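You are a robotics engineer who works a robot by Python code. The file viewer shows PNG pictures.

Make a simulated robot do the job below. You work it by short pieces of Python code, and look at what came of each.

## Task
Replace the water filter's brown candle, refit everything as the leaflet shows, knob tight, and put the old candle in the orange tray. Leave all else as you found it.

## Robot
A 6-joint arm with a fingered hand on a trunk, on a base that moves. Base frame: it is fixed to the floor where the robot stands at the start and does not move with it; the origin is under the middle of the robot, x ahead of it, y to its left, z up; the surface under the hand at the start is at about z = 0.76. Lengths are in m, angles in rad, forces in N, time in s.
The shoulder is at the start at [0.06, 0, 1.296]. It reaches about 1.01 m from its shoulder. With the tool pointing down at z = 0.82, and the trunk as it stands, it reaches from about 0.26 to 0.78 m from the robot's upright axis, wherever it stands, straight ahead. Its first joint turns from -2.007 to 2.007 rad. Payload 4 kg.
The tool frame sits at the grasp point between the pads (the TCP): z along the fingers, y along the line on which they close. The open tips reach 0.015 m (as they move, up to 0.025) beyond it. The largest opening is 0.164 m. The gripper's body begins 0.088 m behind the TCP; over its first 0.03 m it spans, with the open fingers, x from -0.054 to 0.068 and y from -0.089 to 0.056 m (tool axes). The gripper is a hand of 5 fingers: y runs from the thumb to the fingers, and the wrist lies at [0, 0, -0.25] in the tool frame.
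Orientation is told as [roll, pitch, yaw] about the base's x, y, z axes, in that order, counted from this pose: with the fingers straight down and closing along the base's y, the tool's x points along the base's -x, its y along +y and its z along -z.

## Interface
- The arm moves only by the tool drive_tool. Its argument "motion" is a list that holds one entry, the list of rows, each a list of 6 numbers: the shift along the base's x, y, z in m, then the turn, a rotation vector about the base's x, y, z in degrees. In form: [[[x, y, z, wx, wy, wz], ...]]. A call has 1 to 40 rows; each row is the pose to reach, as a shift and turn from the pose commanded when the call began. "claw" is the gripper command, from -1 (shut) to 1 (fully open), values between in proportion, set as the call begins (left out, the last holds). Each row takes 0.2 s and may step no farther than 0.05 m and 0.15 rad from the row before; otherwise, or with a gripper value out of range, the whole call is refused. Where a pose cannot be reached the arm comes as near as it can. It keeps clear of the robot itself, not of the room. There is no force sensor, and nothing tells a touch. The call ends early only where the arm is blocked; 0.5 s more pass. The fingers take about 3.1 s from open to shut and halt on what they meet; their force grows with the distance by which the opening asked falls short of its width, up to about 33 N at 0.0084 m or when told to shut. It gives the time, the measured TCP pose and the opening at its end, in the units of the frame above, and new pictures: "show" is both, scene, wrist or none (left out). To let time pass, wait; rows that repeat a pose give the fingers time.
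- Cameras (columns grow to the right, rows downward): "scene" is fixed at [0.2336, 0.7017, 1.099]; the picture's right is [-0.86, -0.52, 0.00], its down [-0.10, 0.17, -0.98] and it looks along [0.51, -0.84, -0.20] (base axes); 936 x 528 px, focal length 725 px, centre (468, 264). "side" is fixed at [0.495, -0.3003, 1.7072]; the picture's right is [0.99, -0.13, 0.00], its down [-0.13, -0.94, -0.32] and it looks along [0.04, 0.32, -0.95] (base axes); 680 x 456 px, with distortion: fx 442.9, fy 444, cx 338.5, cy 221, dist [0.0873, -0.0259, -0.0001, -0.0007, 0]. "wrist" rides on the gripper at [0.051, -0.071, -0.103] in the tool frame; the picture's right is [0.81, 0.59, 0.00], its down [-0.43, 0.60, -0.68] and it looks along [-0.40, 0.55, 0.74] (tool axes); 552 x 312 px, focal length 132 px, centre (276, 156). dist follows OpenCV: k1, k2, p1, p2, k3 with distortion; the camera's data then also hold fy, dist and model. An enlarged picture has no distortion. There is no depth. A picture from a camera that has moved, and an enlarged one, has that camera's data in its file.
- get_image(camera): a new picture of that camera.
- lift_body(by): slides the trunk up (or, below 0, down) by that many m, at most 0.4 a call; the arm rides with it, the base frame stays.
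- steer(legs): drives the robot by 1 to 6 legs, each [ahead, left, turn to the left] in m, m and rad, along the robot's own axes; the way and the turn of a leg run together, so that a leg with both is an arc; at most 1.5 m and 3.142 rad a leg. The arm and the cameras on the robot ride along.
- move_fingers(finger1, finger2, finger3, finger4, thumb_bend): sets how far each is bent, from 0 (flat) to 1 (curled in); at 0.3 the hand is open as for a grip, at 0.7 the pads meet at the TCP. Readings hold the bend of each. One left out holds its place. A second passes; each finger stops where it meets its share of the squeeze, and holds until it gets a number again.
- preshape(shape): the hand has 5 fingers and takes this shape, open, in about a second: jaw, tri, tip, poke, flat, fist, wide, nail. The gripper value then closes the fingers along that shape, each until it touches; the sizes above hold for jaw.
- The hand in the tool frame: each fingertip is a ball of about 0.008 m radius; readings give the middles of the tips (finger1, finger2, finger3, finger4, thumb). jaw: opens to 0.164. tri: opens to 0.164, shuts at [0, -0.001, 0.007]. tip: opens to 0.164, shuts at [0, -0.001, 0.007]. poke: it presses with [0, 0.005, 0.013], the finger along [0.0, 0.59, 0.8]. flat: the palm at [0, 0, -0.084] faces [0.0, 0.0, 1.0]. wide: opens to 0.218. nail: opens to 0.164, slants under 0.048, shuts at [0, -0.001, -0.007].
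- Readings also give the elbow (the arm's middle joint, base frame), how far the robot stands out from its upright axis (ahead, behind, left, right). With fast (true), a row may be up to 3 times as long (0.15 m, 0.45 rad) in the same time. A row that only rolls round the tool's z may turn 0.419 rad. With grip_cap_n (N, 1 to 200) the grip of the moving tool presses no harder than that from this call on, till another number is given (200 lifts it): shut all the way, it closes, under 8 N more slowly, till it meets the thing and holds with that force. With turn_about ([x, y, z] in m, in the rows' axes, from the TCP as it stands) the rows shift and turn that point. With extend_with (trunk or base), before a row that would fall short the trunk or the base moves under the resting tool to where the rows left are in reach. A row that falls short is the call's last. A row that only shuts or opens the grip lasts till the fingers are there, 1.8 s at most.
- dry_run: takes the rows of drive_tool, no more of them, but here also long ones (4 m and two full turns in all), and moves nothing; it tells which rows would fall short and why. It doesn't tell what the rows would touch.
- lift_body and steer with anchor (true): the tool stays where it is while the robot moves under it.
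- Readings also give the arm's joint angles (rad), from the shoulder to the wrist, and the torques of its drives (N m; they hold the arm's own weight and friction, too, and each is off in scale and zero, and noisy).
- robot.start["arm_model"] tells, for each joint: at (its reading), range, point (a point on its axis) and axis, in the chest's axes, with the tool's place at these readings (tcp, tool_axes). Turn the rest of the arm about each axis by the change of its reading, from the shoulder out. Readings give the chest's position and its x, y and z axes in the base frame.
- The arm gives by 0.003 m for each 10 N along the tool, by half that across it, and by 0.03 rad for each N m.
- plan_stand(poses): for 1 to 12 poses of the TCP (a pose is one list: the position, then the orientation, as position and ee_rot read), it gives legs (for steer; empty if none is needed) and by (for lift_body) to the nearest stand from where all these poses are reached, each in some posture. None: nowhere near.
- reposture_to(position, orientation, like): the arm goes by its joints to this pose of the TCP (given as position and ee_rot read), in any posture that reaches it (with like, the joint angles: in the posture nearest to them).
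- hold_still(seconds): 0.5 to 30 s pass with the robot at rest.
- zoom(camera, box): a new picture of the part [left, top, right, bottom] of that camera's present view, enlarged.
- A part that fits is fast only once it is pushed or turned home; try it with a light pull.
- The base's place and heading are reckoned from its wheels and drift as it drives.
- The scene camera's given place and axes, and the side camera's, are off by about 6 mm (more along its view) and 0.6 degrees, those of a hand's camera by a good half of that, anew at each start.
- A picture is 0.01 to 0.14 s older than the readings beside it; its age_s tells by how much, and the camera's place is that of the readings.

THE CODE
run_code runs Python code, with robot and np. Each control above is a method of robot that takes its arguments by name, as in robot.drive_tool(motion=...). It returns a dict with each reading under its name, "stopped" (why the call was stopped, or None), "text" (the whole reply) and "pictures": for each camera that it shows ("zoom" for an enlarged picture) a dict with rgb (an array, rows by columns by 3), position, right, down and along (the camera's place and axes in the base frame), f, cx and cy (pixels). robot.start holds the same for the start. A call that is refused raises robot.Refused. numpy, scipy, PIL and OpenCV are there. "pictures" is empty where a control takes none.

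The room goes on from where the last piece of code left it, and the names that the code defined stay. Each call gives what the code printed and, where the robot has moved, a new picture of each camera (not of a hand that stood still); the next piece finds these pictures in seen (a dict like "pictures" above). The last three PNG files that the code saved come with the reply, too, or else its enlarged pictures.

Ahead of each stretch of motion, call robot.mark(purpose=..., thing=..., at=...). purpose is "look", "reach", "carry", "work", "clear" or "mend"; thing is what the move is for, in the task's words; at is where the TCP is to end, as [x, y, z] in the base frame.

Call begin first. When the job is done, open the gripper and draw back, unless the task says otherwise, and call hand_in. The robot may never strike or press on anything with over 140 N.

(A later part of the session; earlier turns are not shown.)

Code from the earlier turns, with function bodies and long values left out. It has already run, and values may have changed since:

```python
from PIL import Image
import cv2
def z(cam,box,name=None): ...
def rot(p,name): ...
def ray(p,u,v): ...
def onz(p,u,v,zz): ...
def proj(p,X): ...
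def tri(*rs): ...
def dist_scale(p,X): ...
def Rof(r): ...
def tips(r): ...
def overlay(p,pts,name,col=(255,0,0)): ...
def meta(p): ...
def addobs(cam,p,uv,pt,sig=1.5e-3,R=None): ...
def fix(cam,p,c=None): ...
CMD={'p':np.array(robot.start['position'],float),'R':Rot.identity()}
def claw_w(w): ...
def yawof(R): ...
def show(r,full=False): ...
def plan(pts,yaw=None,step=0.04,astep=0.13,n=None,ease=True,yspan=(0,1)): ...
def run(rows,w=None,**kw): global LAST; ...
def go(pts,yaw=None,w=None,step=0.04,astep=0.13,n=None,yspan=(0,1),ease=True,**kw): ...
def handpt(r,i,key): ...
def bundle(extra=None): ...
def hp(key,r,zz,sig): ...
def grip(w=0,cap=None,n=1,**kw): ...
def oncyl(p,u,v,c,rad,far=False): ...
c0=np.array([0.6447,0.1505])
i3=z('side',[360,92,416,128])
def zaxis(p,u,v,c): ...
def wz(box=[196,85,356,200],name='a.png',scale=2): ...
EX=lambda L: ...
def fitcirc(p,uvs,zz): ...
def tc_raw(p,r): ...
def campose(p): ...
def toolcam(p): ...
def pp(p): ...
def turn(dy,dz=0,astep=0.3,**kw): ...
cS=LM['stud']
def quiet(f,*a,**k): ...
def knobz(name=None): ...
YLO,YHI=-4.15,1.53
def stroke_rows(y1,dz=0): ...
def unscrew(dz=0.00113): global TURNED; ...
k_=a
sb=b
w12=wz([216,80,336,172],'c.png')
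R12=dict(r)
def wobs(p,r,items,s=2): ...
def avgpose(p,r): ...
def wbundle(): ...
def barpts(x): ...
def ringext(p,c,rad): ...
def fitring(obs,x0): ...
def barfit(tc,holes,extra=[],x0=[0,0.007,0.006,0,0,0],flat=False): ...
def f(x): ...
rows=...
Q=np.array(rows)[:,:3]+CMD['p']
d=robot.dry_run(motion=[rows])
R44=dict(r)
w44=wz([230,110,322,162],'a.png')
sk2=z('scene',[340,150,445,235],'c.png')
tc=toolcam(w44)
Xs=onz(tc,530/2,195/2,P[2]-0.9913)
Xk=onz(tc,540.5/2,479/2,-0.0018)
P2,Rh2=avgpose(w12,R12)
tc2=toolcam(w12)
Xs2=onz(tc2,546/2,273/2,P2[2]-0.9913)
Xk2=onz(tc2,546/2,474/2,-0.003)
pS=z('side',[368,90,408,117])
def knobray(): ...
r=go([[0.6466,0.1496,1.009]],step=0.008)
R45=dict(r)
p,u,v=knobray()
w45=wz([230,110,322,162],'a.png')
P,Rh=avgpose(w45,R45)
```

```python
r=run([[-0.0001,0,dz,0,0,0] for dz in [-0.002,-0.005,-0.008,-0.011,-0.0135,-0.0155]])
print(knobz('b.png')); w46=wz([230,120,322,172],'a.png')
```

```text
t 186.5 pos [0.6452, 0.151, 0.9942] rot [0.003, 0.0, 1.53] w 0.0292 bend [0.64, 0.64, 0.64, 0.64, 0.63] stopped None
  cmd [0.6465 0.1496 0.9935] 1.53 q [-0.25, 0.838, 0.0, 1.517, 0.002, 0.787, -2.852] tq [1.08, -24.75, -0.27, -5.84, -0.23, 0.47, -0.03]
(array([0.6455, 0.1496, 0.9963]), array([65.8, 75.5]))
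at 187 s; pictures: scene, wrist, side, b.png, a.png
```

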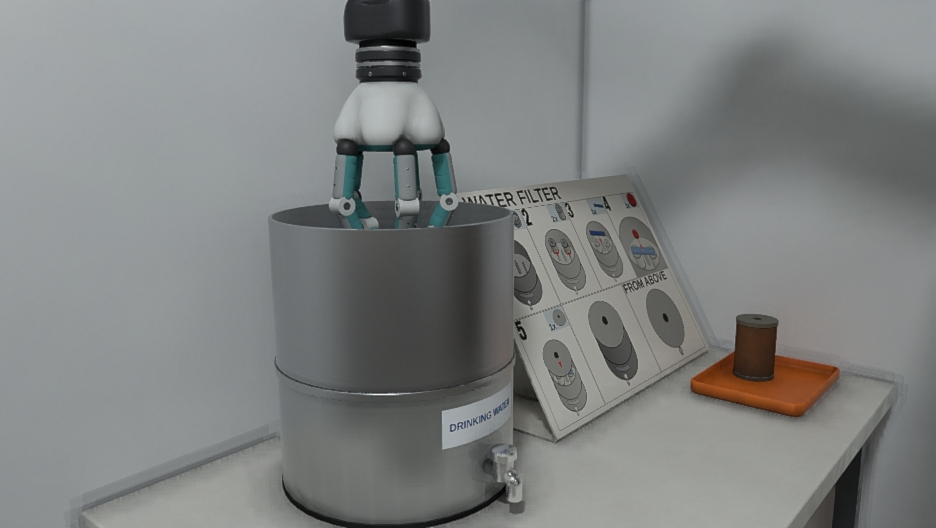

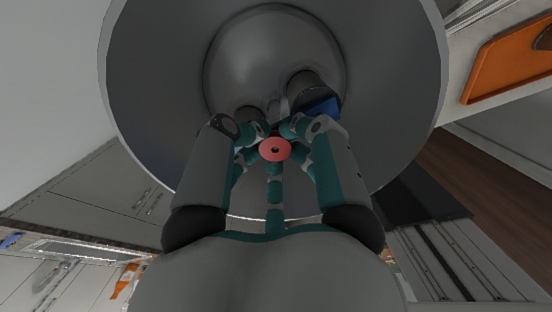

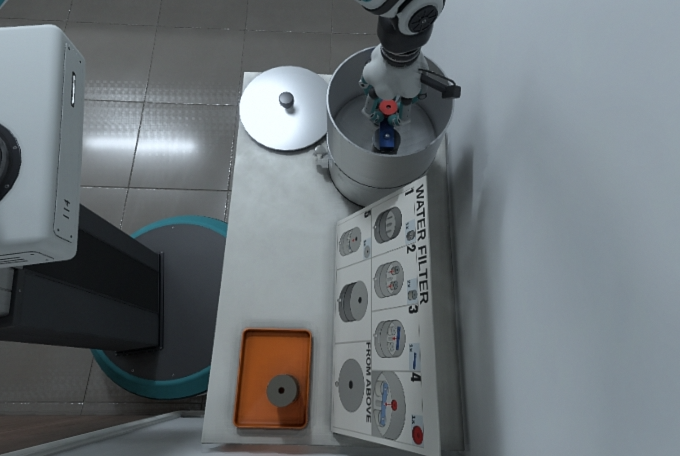

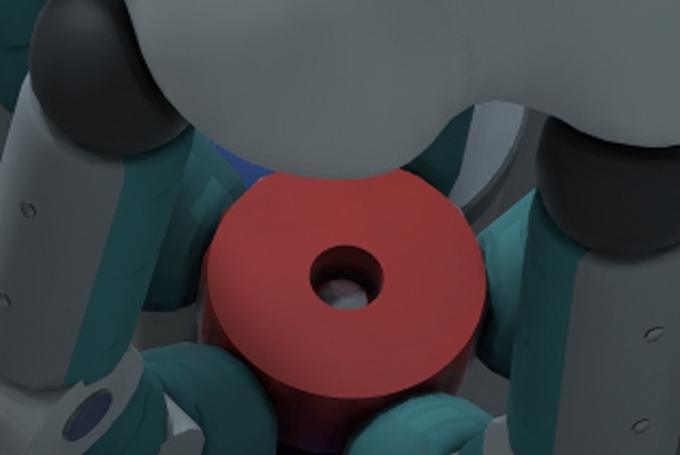

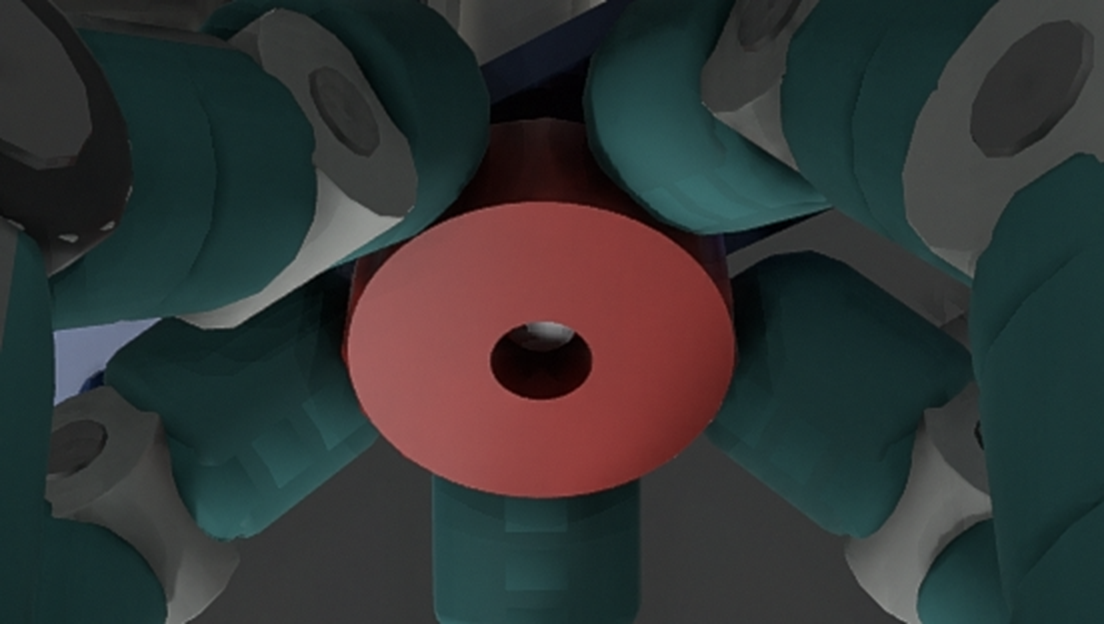

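```python
robot.mark(purpose='work',thing='red knob',at=[0.6465,0.1496,0.99])
r=run(plan([CMD['p']+[0,0,-0.001]],yaw=YLO,astep=0.36))
w47=wz([230,120,322,172],'a.png')
r=run(stroke_rows(YHI,0.001),w=0.042)
print(knobz('b.png'))
```

```text
t 190.9 pos [0.6454, 0.1509, 0.9937] rot [-0.001, 0.003, 2.129] w 0.0291 bend [0.64, 0.64, 0.64, 0.64, 0.63] stopped None
  cmd [0.6465 0.1496 0.9925] -4.15 q [-0.25, 0.836, 0.0, 1.522, 0.0, 0.778, 2.836] tq [2.56, -25.79, -0.19, -7.37, -0.8, 0.39, -0.06]
t 195.8 pos [0.645, 0.151, 0.9936] rot [-0.001, 0.003, 1.536] w 0.0421 bend [0.6, 0.6, 0.6, 0.6, 0.6] stopped None
  cmd [0.6465 0.1496 0.9935] 1.53 q [-0.251, 0.838, 0.0, 1.518, -0.005, 0.785, -2.852] tq [0.66, -26.44, -0.31, -6.81, -0.25, 0.24, 0.05]
(array([0.6455, 0.1496, 0.9952]), array([65.4, 75.4]))
at 196 s; pictures: scene, wrist, side, a.png, b.png
```

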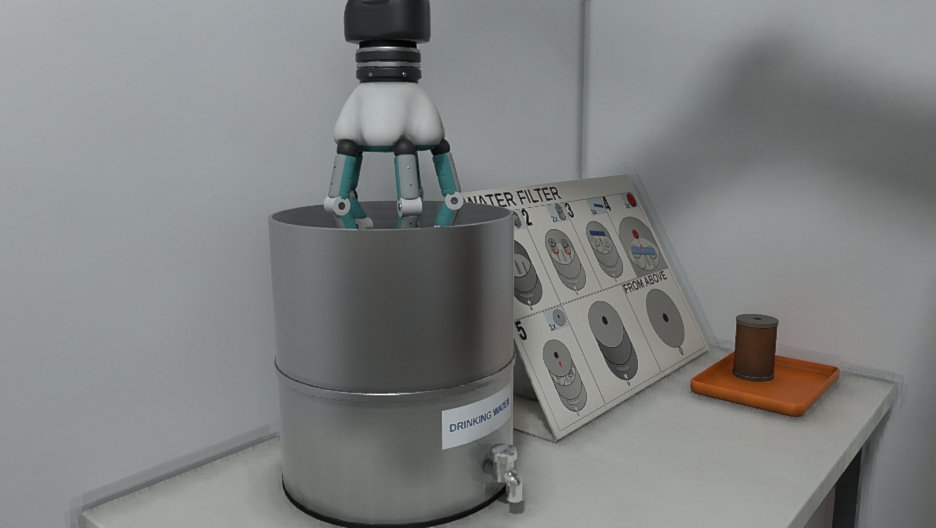

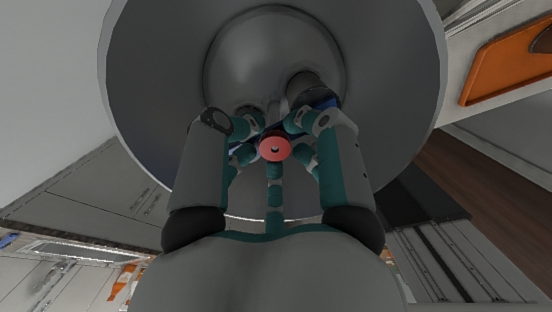

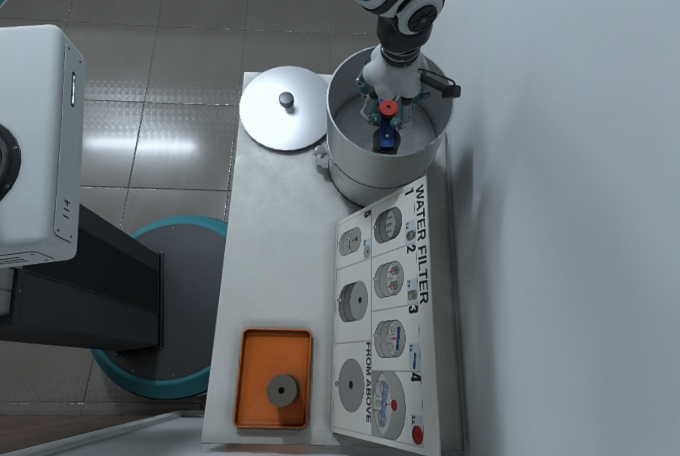

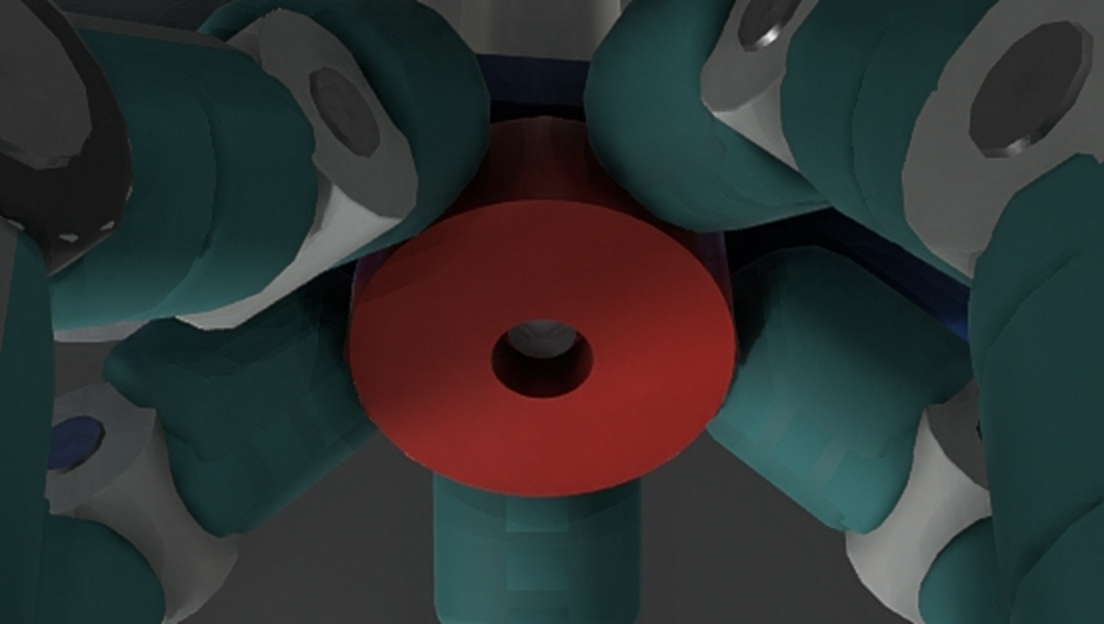

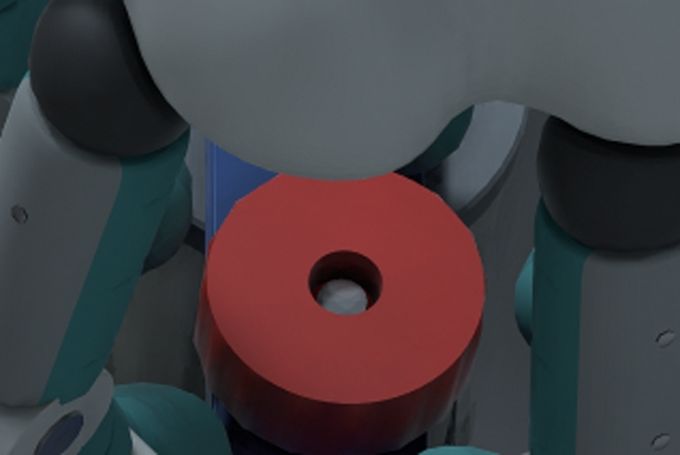

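```python
kz=0.9952
for i in range(3):
    r=quiet(run,stroke_rows(YLO,-0.00113),w=0,grip_cap_n=22)
    print('end of stroke',r['position'],r['ee_rot'],r['width'],r['joint torques'])
    if r['stopped']: break
    r=quiet(run,stroke_rows(YHI),w=0.042)
    k=knobz('b.png'); print(CMD['p'],k)
    if k is None or abs(k[0][2]-kz+0.00113)>0.0003: break
    kz=k[0][2]
w48=wz([230,120,322,172],'a.png')
```

```text
end of stroke [0.6472, 0.1498, 0.9923] [-0.002, 0.005, 2.129] 0.0278 [1.67, -26.79, -0.25, -6.14, -0.37, 1.37, -0.07]
[0.6465 0.1496 0.9924] (array([0.6455, 0.1496, 0.994 ]), array([65.7, 75.2]))
end of stroke [0.6435, 0.1503, 0.9903] [0.0, -0.004, 2.132] 0.0296 [1.73, -29.72, -0.39, -10.33, -0.41, -0.34, 0.06]
[0.6465 0.1496 0.9912] (array([0.6455, 0.1496, 0.9929]), array([65.2, 75.5]))
end of stroke [0.6455, 0.1506, 0.9895] [0.003, -0.002, 2.132] 0.029 [2.47, -27.99, -0.17, -9.38, -0.57, -0.32, 0.07]
[0.6465 0.1496 0.9901] (array([0.6455, 0.1496, 0.9918]), array([65.2, 75.5]))
at 224 s; pictures: scene, wrist, side, b.png, a.png
```

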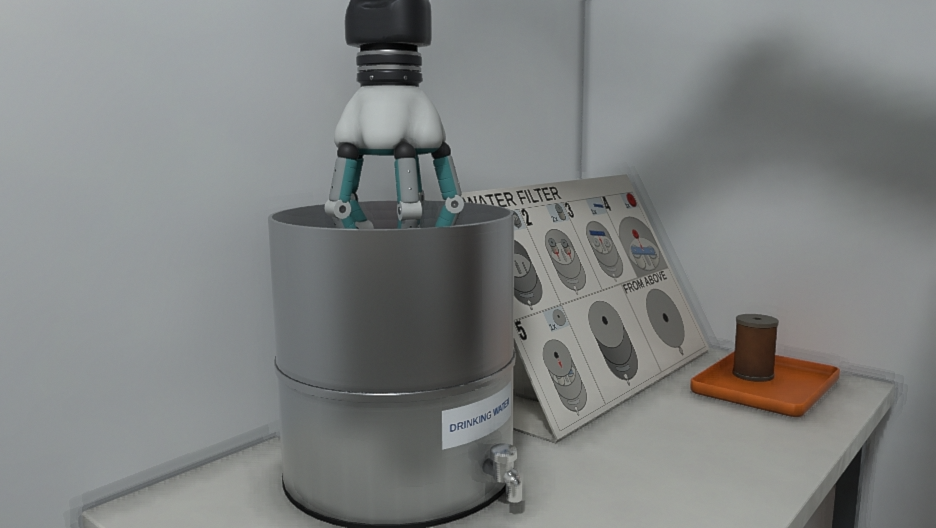

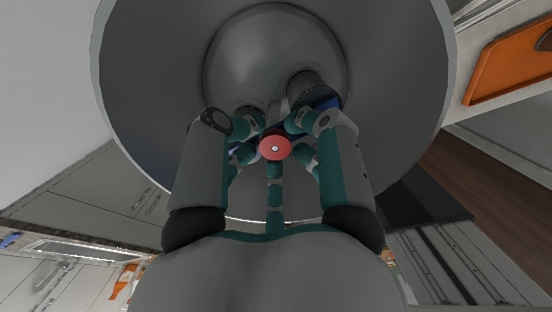

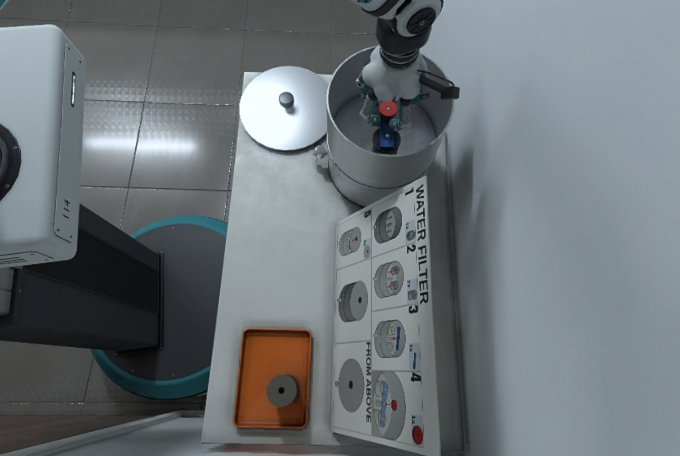

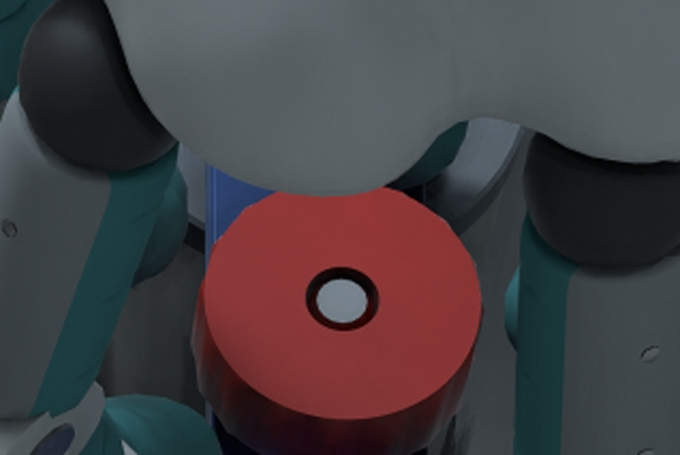

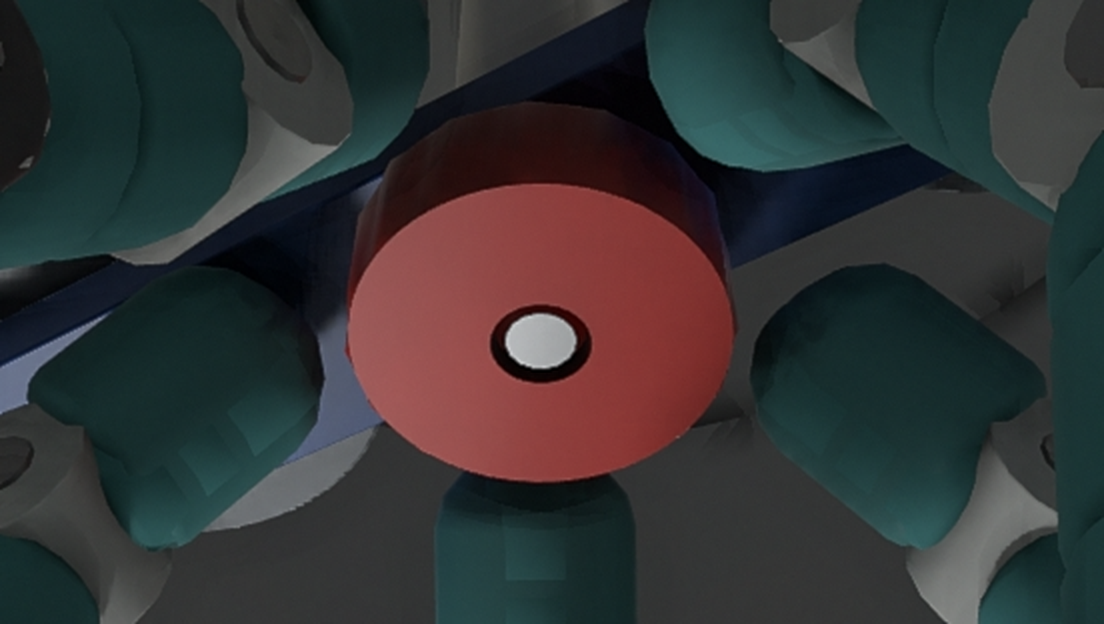

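```python
y0=CMD['yaw']
r=run([[0.]*6]+plan([CMD['p']+[0,0,-0.0002]],yaw=y0-1.9,astep=0.3),w=0,grip_cap_n=28)
def lag(r): return (r['ee_rot'][2]-CMD['yaw']+np.pi)%(2*np.pi)-np.pi
print('lag',lag(r))
for i in range(5):
    if abs(r['joint torques'][6])>0.22 or r['stopped']: break
    r=quiet(run,plan([CMD['p']],yaw=CMD['yaw']-0.2,astep=0.1))
    print(round(y0-CMD['yaw'],2),'lag',round(lag(r),3),r['joint torques'],r['width'],r['position'])
w49=wz([230,120,322,172],'a.png')
try: print(knobz('b.png'))
except Exception as e: print(e)
```

```text
t 227.6 pos [0.6452, 0.1493, 0.9901] rot [-0.006, -0.001, -0.366] w 0.0293 bend [0.65, 0.64, 0.64, 0.64, 0.63] stopped None
  cmd [0.6465 0.1496 0.9899] -0.37 q [-0.253, 0.843, 0.0, 1.518, -0.005, 0.78, -0.948] tq [-0.46, -29.55, -0.26, -9.0, 0.15, 0.29, 0.05]
lag 0.0039999999999995595
2.1 lag -0.0 [-0.54, -29.89, -0.49, -9.56, 0.25, -0.07, -0.01] 0.0293 [0.6453, 0.1494, 0.9901]
2.3 lag 0.001 [1.49, -29.96, -0.31, -10.12, -0.16, -0.2, 0.0] 0.0293 [0.6454, 0.1495, 0.9901]
2.5 lag 0.002 [-0.01, -29.66, -0.33, -9.98, 0.03, -0.15, 0.06] 0.0292 [0.6454, 0.1496, 0.9901]
2.7 lag 0.003 [1.37, -30.02, -0.27, -10.36, -0.38, -0.35, 0.07] 0.0292 [0.6456, 0.1495, 0.9901]
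2.9 lag 0.002 [1.54, -30.28, -0.29, -10.13, -0.07, -0.3, 0.11] 0.0292 [0.6457, 0.1495, 0.9901]
None
at 231 s; pictures: scene, wrist, side, a.png, b.png
```

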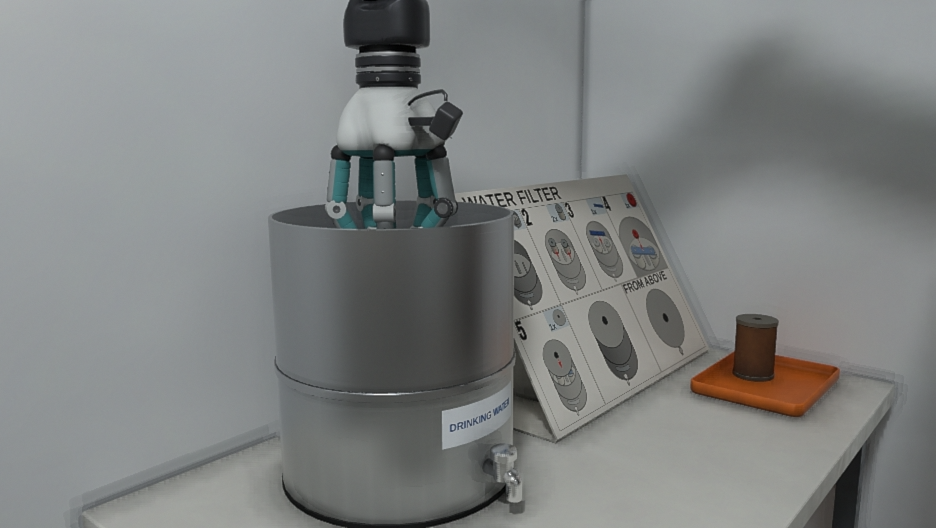

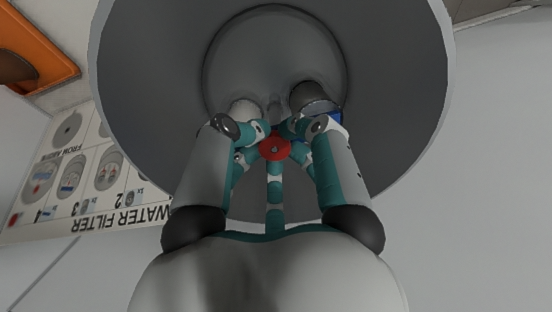

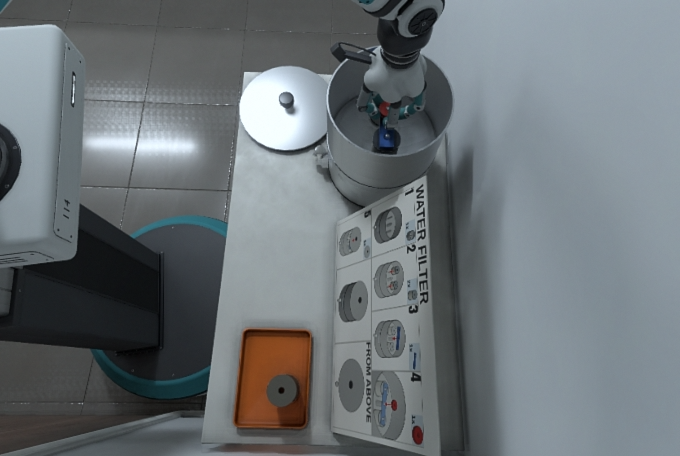

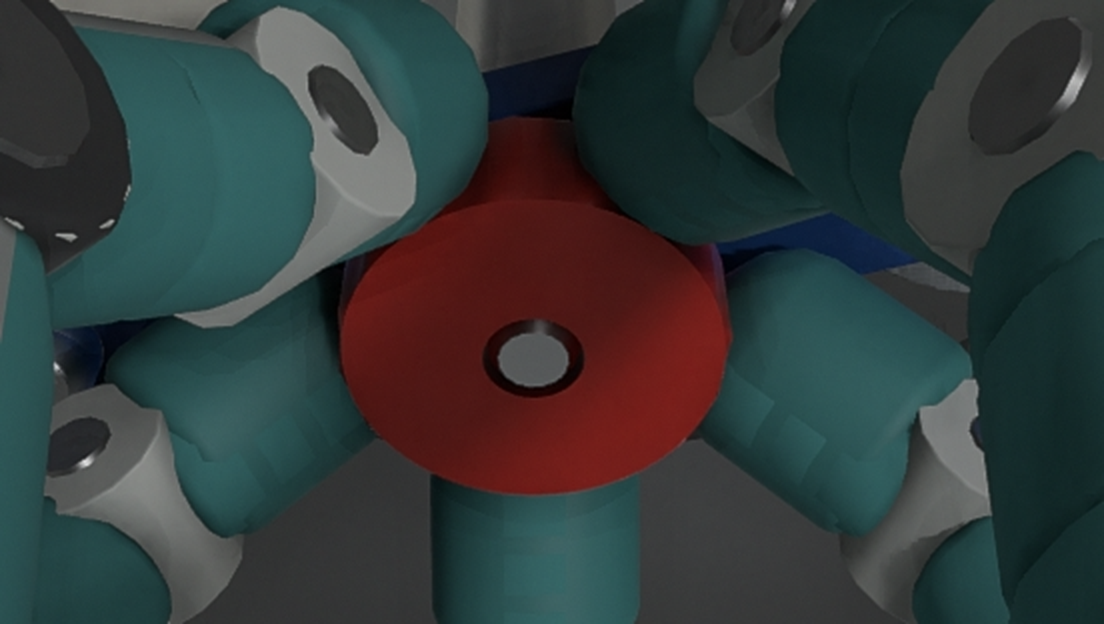

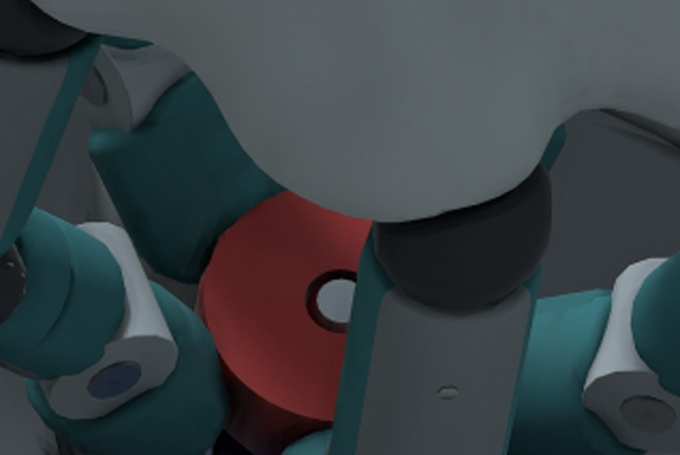

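```python
def tapimg(): return z('scene',[430,385,550,520])['rgb']
def shift_of(a,b):
    ga=cv2.cvtColor(a,cv2.COLOR_RGB2GRAY).astype(np.float32)[:,250:700]; gb=cv2.cvtColor(b,cv2.COLOR_RGB2GRAY).astype(np.float32)[:,250:700]
    res=cv2.matchTemplate(gb,ga[80:220,70:250],cv2.TM_CCOEFF_NORMED); _,m,_,l=cv2.minMaxLoc(res); return (l[0]-70,l[1]-80,round(m,2))
tap0=tapimg(); ims=[w49['rgb']]
for i in range(4):
    r=quiet(run,plan([CMD['p']],yaw=CMD['yaw']-0.15,astep=0.075))
    s_=shift_of(tap0,tapimg()); ims.append(z('wrist',[230,120,322,172])['rgb'])
    print(round(y0-CMD['yaw'],2),'lag',round(lag(r),3),r['joint torques'],r['width'],r['position'],s_)
    if abs(r['joint torques'][6])>0.3 or r['stopped'] or abs(s_[0])>2: break
Image.fromarray(np.vstack([np.hstack([ims[0],ims[1]]),np.hstack([ims[-2],ims[-1]])])).save('a.png')
```

```text
3.05 lag 0.003 [-0.02, -29.68, -0.35, -10.06, 0.15, -0.23, 0.14] 0.0291 [0.6457, 0.1496, 0.9901] (0, 0, 1.0)
3.2 lag 0.01 [0.69, -30.79, -0.37, -8.28, 0.14, 0.72, 0.14] 0.0287 [0.6456, 0.1492, 0.9902] (0, 0, 0.99)
3.35 lag 0.005 [0.78, -28.99, -0.33, -8.13, 0.19, 0.92, 0.25] 0.0285 [0.6449, 0.1497, 0.9886] (0, 0, 0.99)
3.5 lag 0.008 [0.35, -28.87, -0.3, -8.19, 0.43, 0.88, 0.3] 0.0286 [0.6449, 0.1492, 0.9886] (0, 0, 0.99)
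at 235 s; pictures: scene, wrist, side, a.png
```

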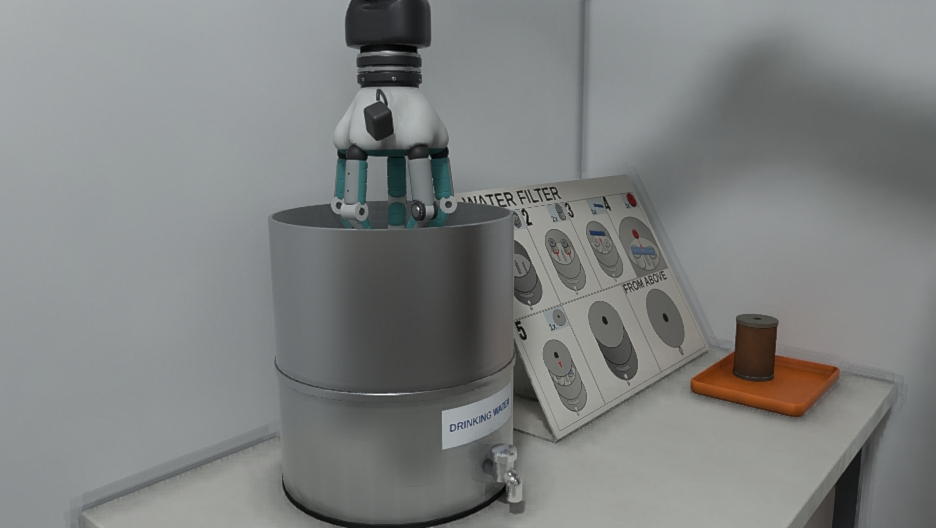

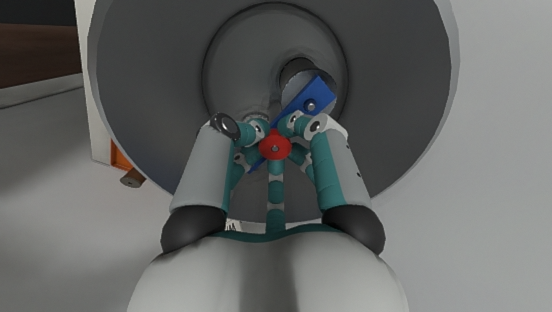

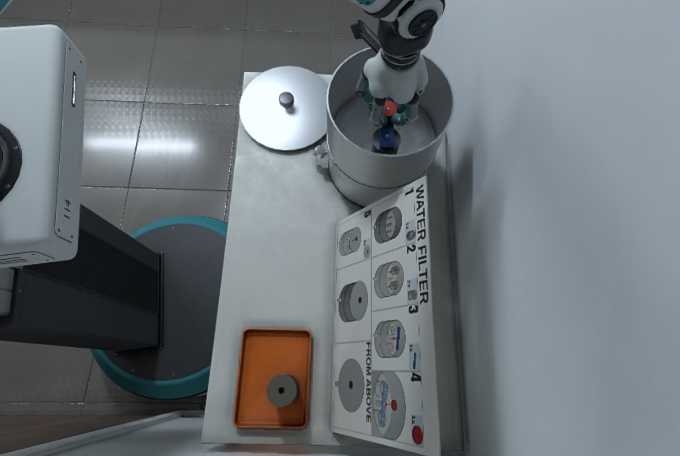

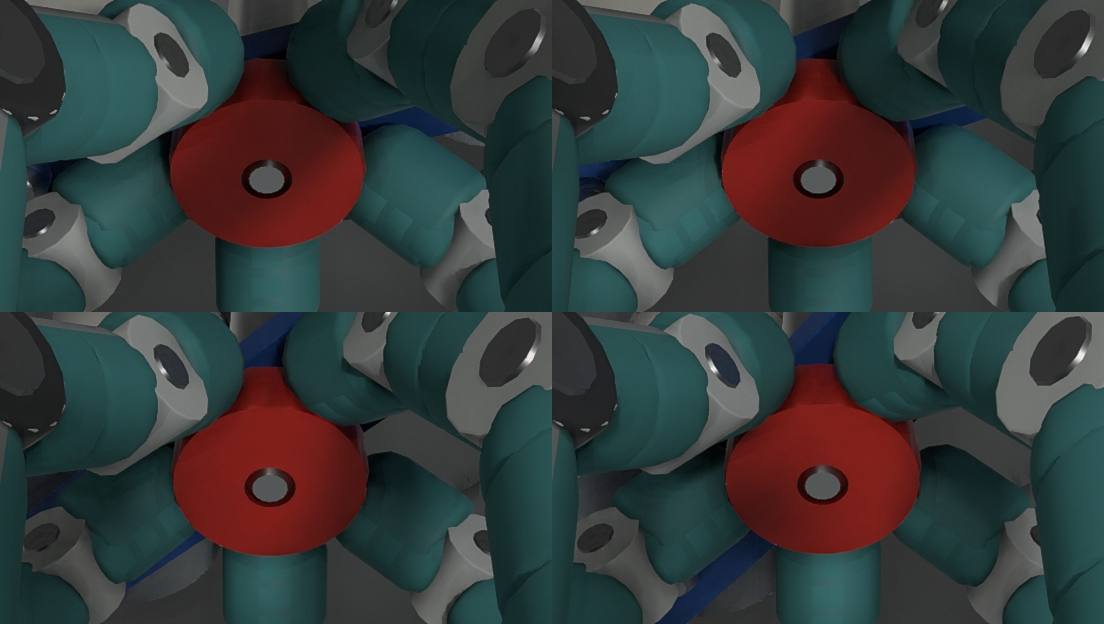

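```python
sa=z('side',[374,98,402,118])['rgb']; wa=z('wrist',[253,135,299,161])['rgb']
for i in range(2):
    r=quiet(run,plan([CMD['p']],yaw=CMD['yaw']-0.15,astep=0.075))
    s_=shift_of(tap0,tapimg())
    print(round(y0-CMD['yaw'],2),'lag',round(lag(r),3),r['joint torques'],r['width'],r['position'],s_)
    if abs(r['joint torques'][6])>0.5 or r['stopped'] or abs(s_[0])>2: break
sb_=z('side',[374,98,402,118])['rgb']; wb=z('wrist',[253,135,299,161])['rgb']
Image.fromarray(np.hstack([sa,sb_])).save('a.png'); Image.fromarray(np.clip(np.hstack([wa,wb]).astype(float)*1.6,0,255).astype(np.uint8)).save('b.png')
```

```text
3.65 lag 0.014 [0.22, -29.14, -0.23, -9.08, 0.55, 0.35, 0.35] 0.0288 [0.6462, 0.1492, 0.9893] (0, 0, 0.99)
3.8 lag 0.019 [0.05, -30.42, -0.2, -9.73, 0.76, 0.39, 0.49] 0.0289 [0.6457, 0.1487, 0.9895] (0, 0, 0.99)
at 237 s; pictures: scene, wrist, side, a.png, b.png
```

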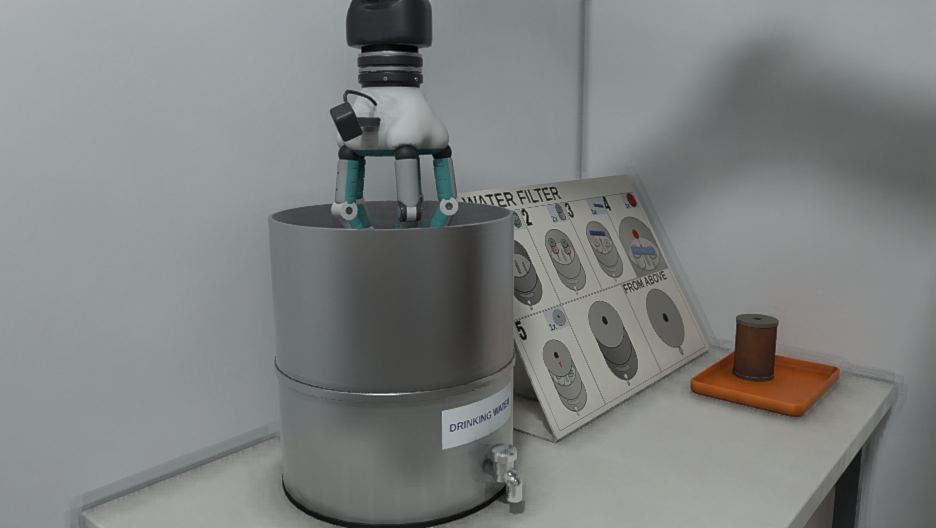

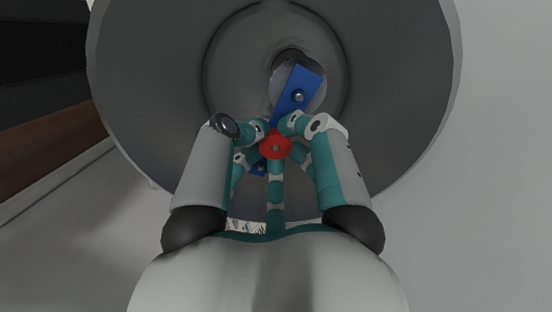

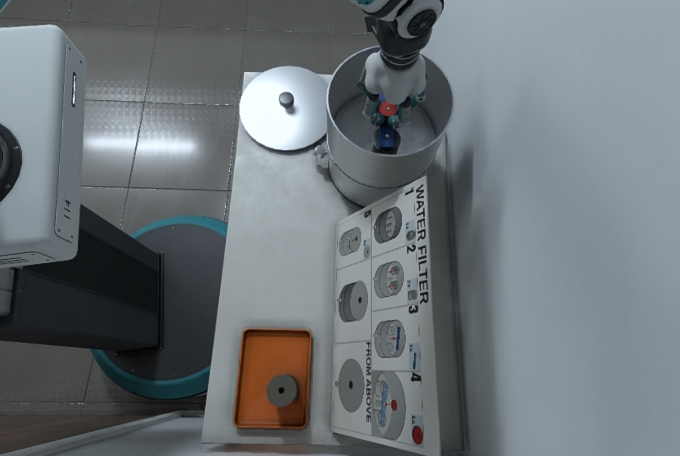

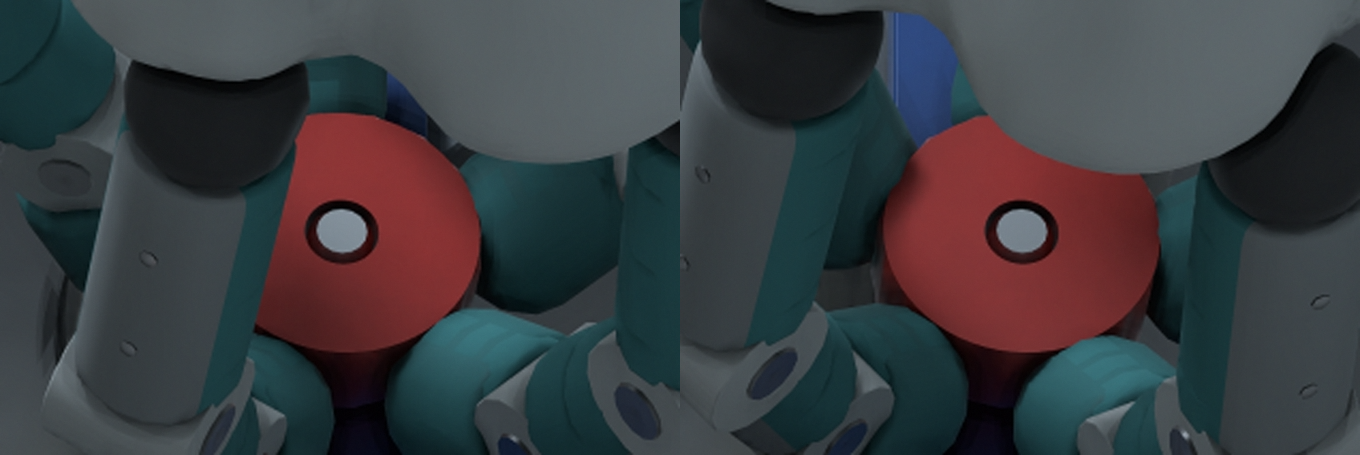

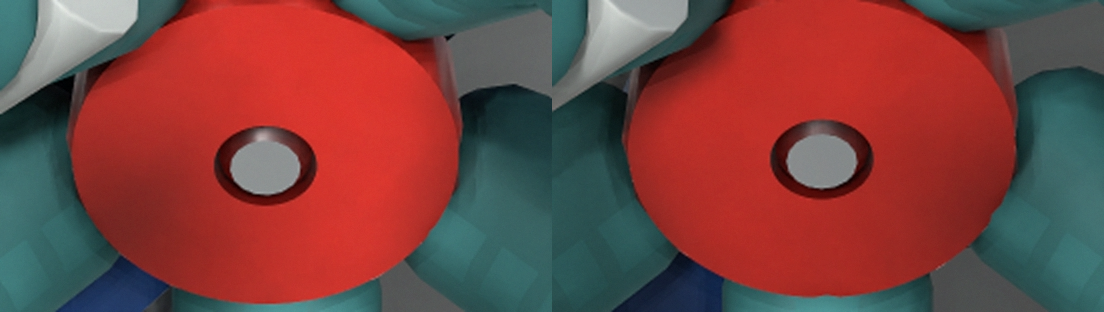

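```python
robot.mark(purpose='clear',thing='red knob',at=[0.6465,0.1496,1.06])
r=grip(0.054)
w50=z('wrist',[230,120,322,172])
def holeuv(p,thr=95):
    im=p['rgb'].astype(int)
    red=((im[...,0]>im[...,1]*1.7)&(im[...,0]>thr)).astype(np.uint8)
    red=cv2.morphologyEx(red,cv2.MORPH_OPEN,np.ones((3,3),np.uint8))
    cs,h=cv2.findContours(red,cv2.RETR_CCOMP,cv2.CHAIN_APPROX_NONE)
    c=max([c for c,hh in zip(cs,h[0]) if hh[3]>=0 and len(c)>60],key=cv2.contourArea); (u,v),ax,_=cv2.fitEllipse(c)
    return u,v,ax
i3b=z('side',[360,92,416,128])
for p in [i3,i3b]:
    try:
        u,v,ax=holeuv(p); print(u,v,ax,zaxis(fix('side',p),u,v,cS)[2])
    except Exception as e: print(e)
Image.fromarray(np.hstack([i3['rgb'][80:380,200:480],i3b['rgb'][80:380,200:480]])).resize((1120,600),Image.LANCZOS).save('a.png')
```

```text
t 238.9 pos [0.6442, 0.1493, 0.9897] rot [0.0, -0.002, -2.269] w 0.0539 bend [0.57, 0.57, 0.57, 0.57, 0.57] stopped None
  cmd [0.6465 0.1496 0.9899] -2.27 q [-0.25, 0.845, 0.0, 1.515, -0.002, 0.782, 0.948] tq [0.64, -26.37, -0.28, -7.22, -0.19, 0.2, 0.05]
341.0255432128906 205.5219268798828 (50.44670104980469, 58.10426330566406) 0.991396193007329
341.1379089355469 205.84852600097656 (50.59971237182617, 58.398841857910156) 0.991314775179343
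at 239 s; pictures: scene, wrist, side, a.png
```

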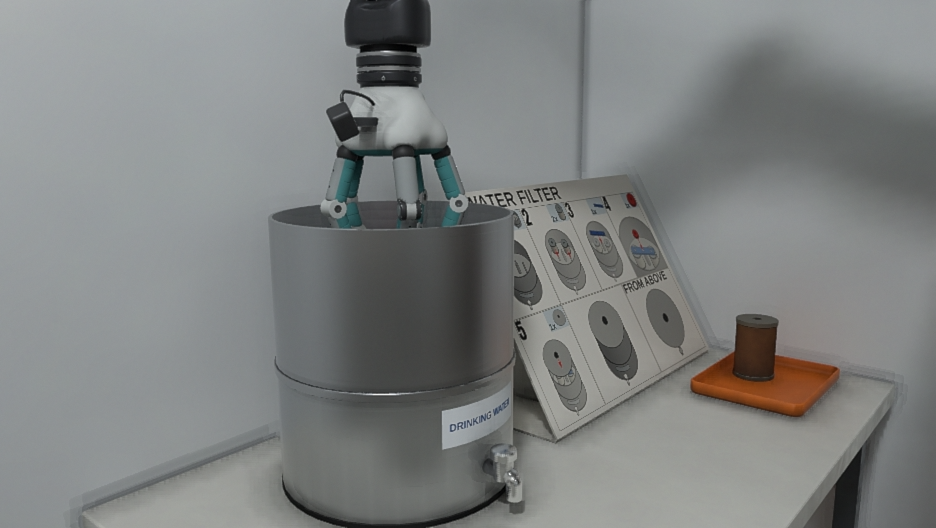

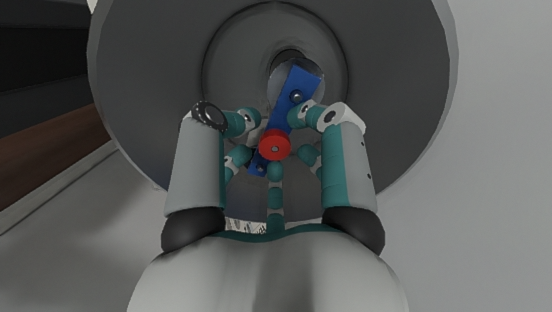

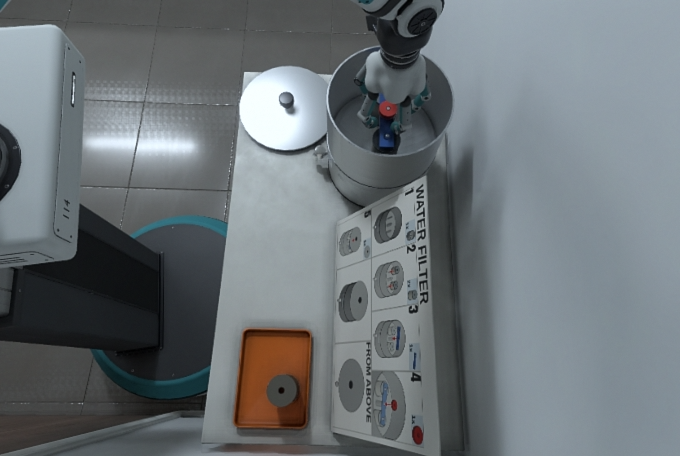

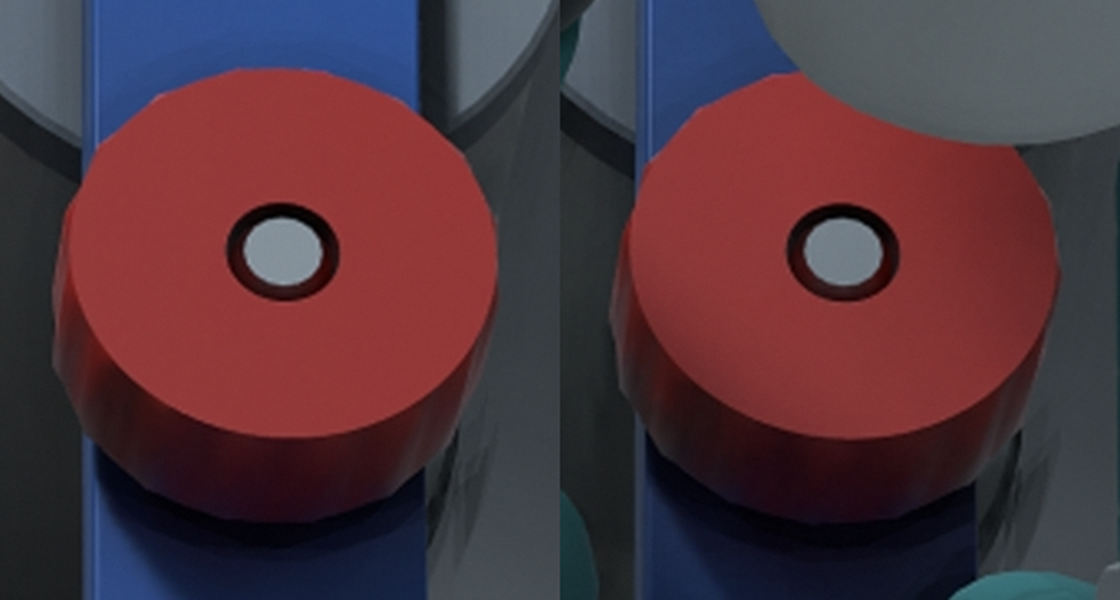

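```python
robot.mark(purpose='reach',thing='filter lid',at=[0.452,0.322,0.804])
rows=plan([[0.6465,0.1496,1.04],[0.62,0.173,1.08],[0.52,0.26,1.075],[0.462,0.313,0.98],[0.452,0.322,0.835]],step=0.04)
Q=np.array(rows)[:,:3]+CMD['p']; print(np.c_[Q,np.linalg.norm(Q[:,:2]-c0,axis=1)][::2])
d=robot.dry_run(motion=[rows]); assert 'every row' in d['text']
r=run(rows,w=0.056,grip_cap_n=20); R51=dict(r)
w51=wz([216,95,336,163],'a.png'); print(*pp(w51))
B5=z('side',[350,72,426,162]); Image.fromarray(B5['rgb']).resize((1360,910),Image.LANCZOS).save('b.png')
```

```text
[[0.6465 0.1496 1.0088 0.002 ]
 [0.6439 0.1519 1.0524 0.0016]
 [0.6094 0.1823 1.0799 0.0475]
 [0.5577 0.2269 1.0781 0.1158]
 [0.5103 0.2687 1.0711 0.179 ]
 [0.473  0.3029 1.0174 0.2296]
 [0.4591 0.3157 0.9572 0.2485]
 [0.4541 0.3201 0.9023 0.2551]
 [0.4522 0.3218 0.8543 0.2577]]
t 242.9 pos [0.4509, 0.3235, 0.8366] rot [0.0, -0.002, -2.269] w 0.0554 bend [0.56, 0.57, 0.56, 0.57, 0.57] stopped None
  cmd [0.452 0.322 0.835] -2.27 q [-0.689, 1.014, 0.0, 1.751, 0.0, 0.377, 1.388] tq [0.59, -24.91, -0.5, -3.91, -0.1, 0.15, -0.04]
[0.4526 0.3225 0.8358] [-0.0005 -0.0031 -2.269 ]
at 243 s; pictures: scene, wrist, side, a.png, b.png
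```

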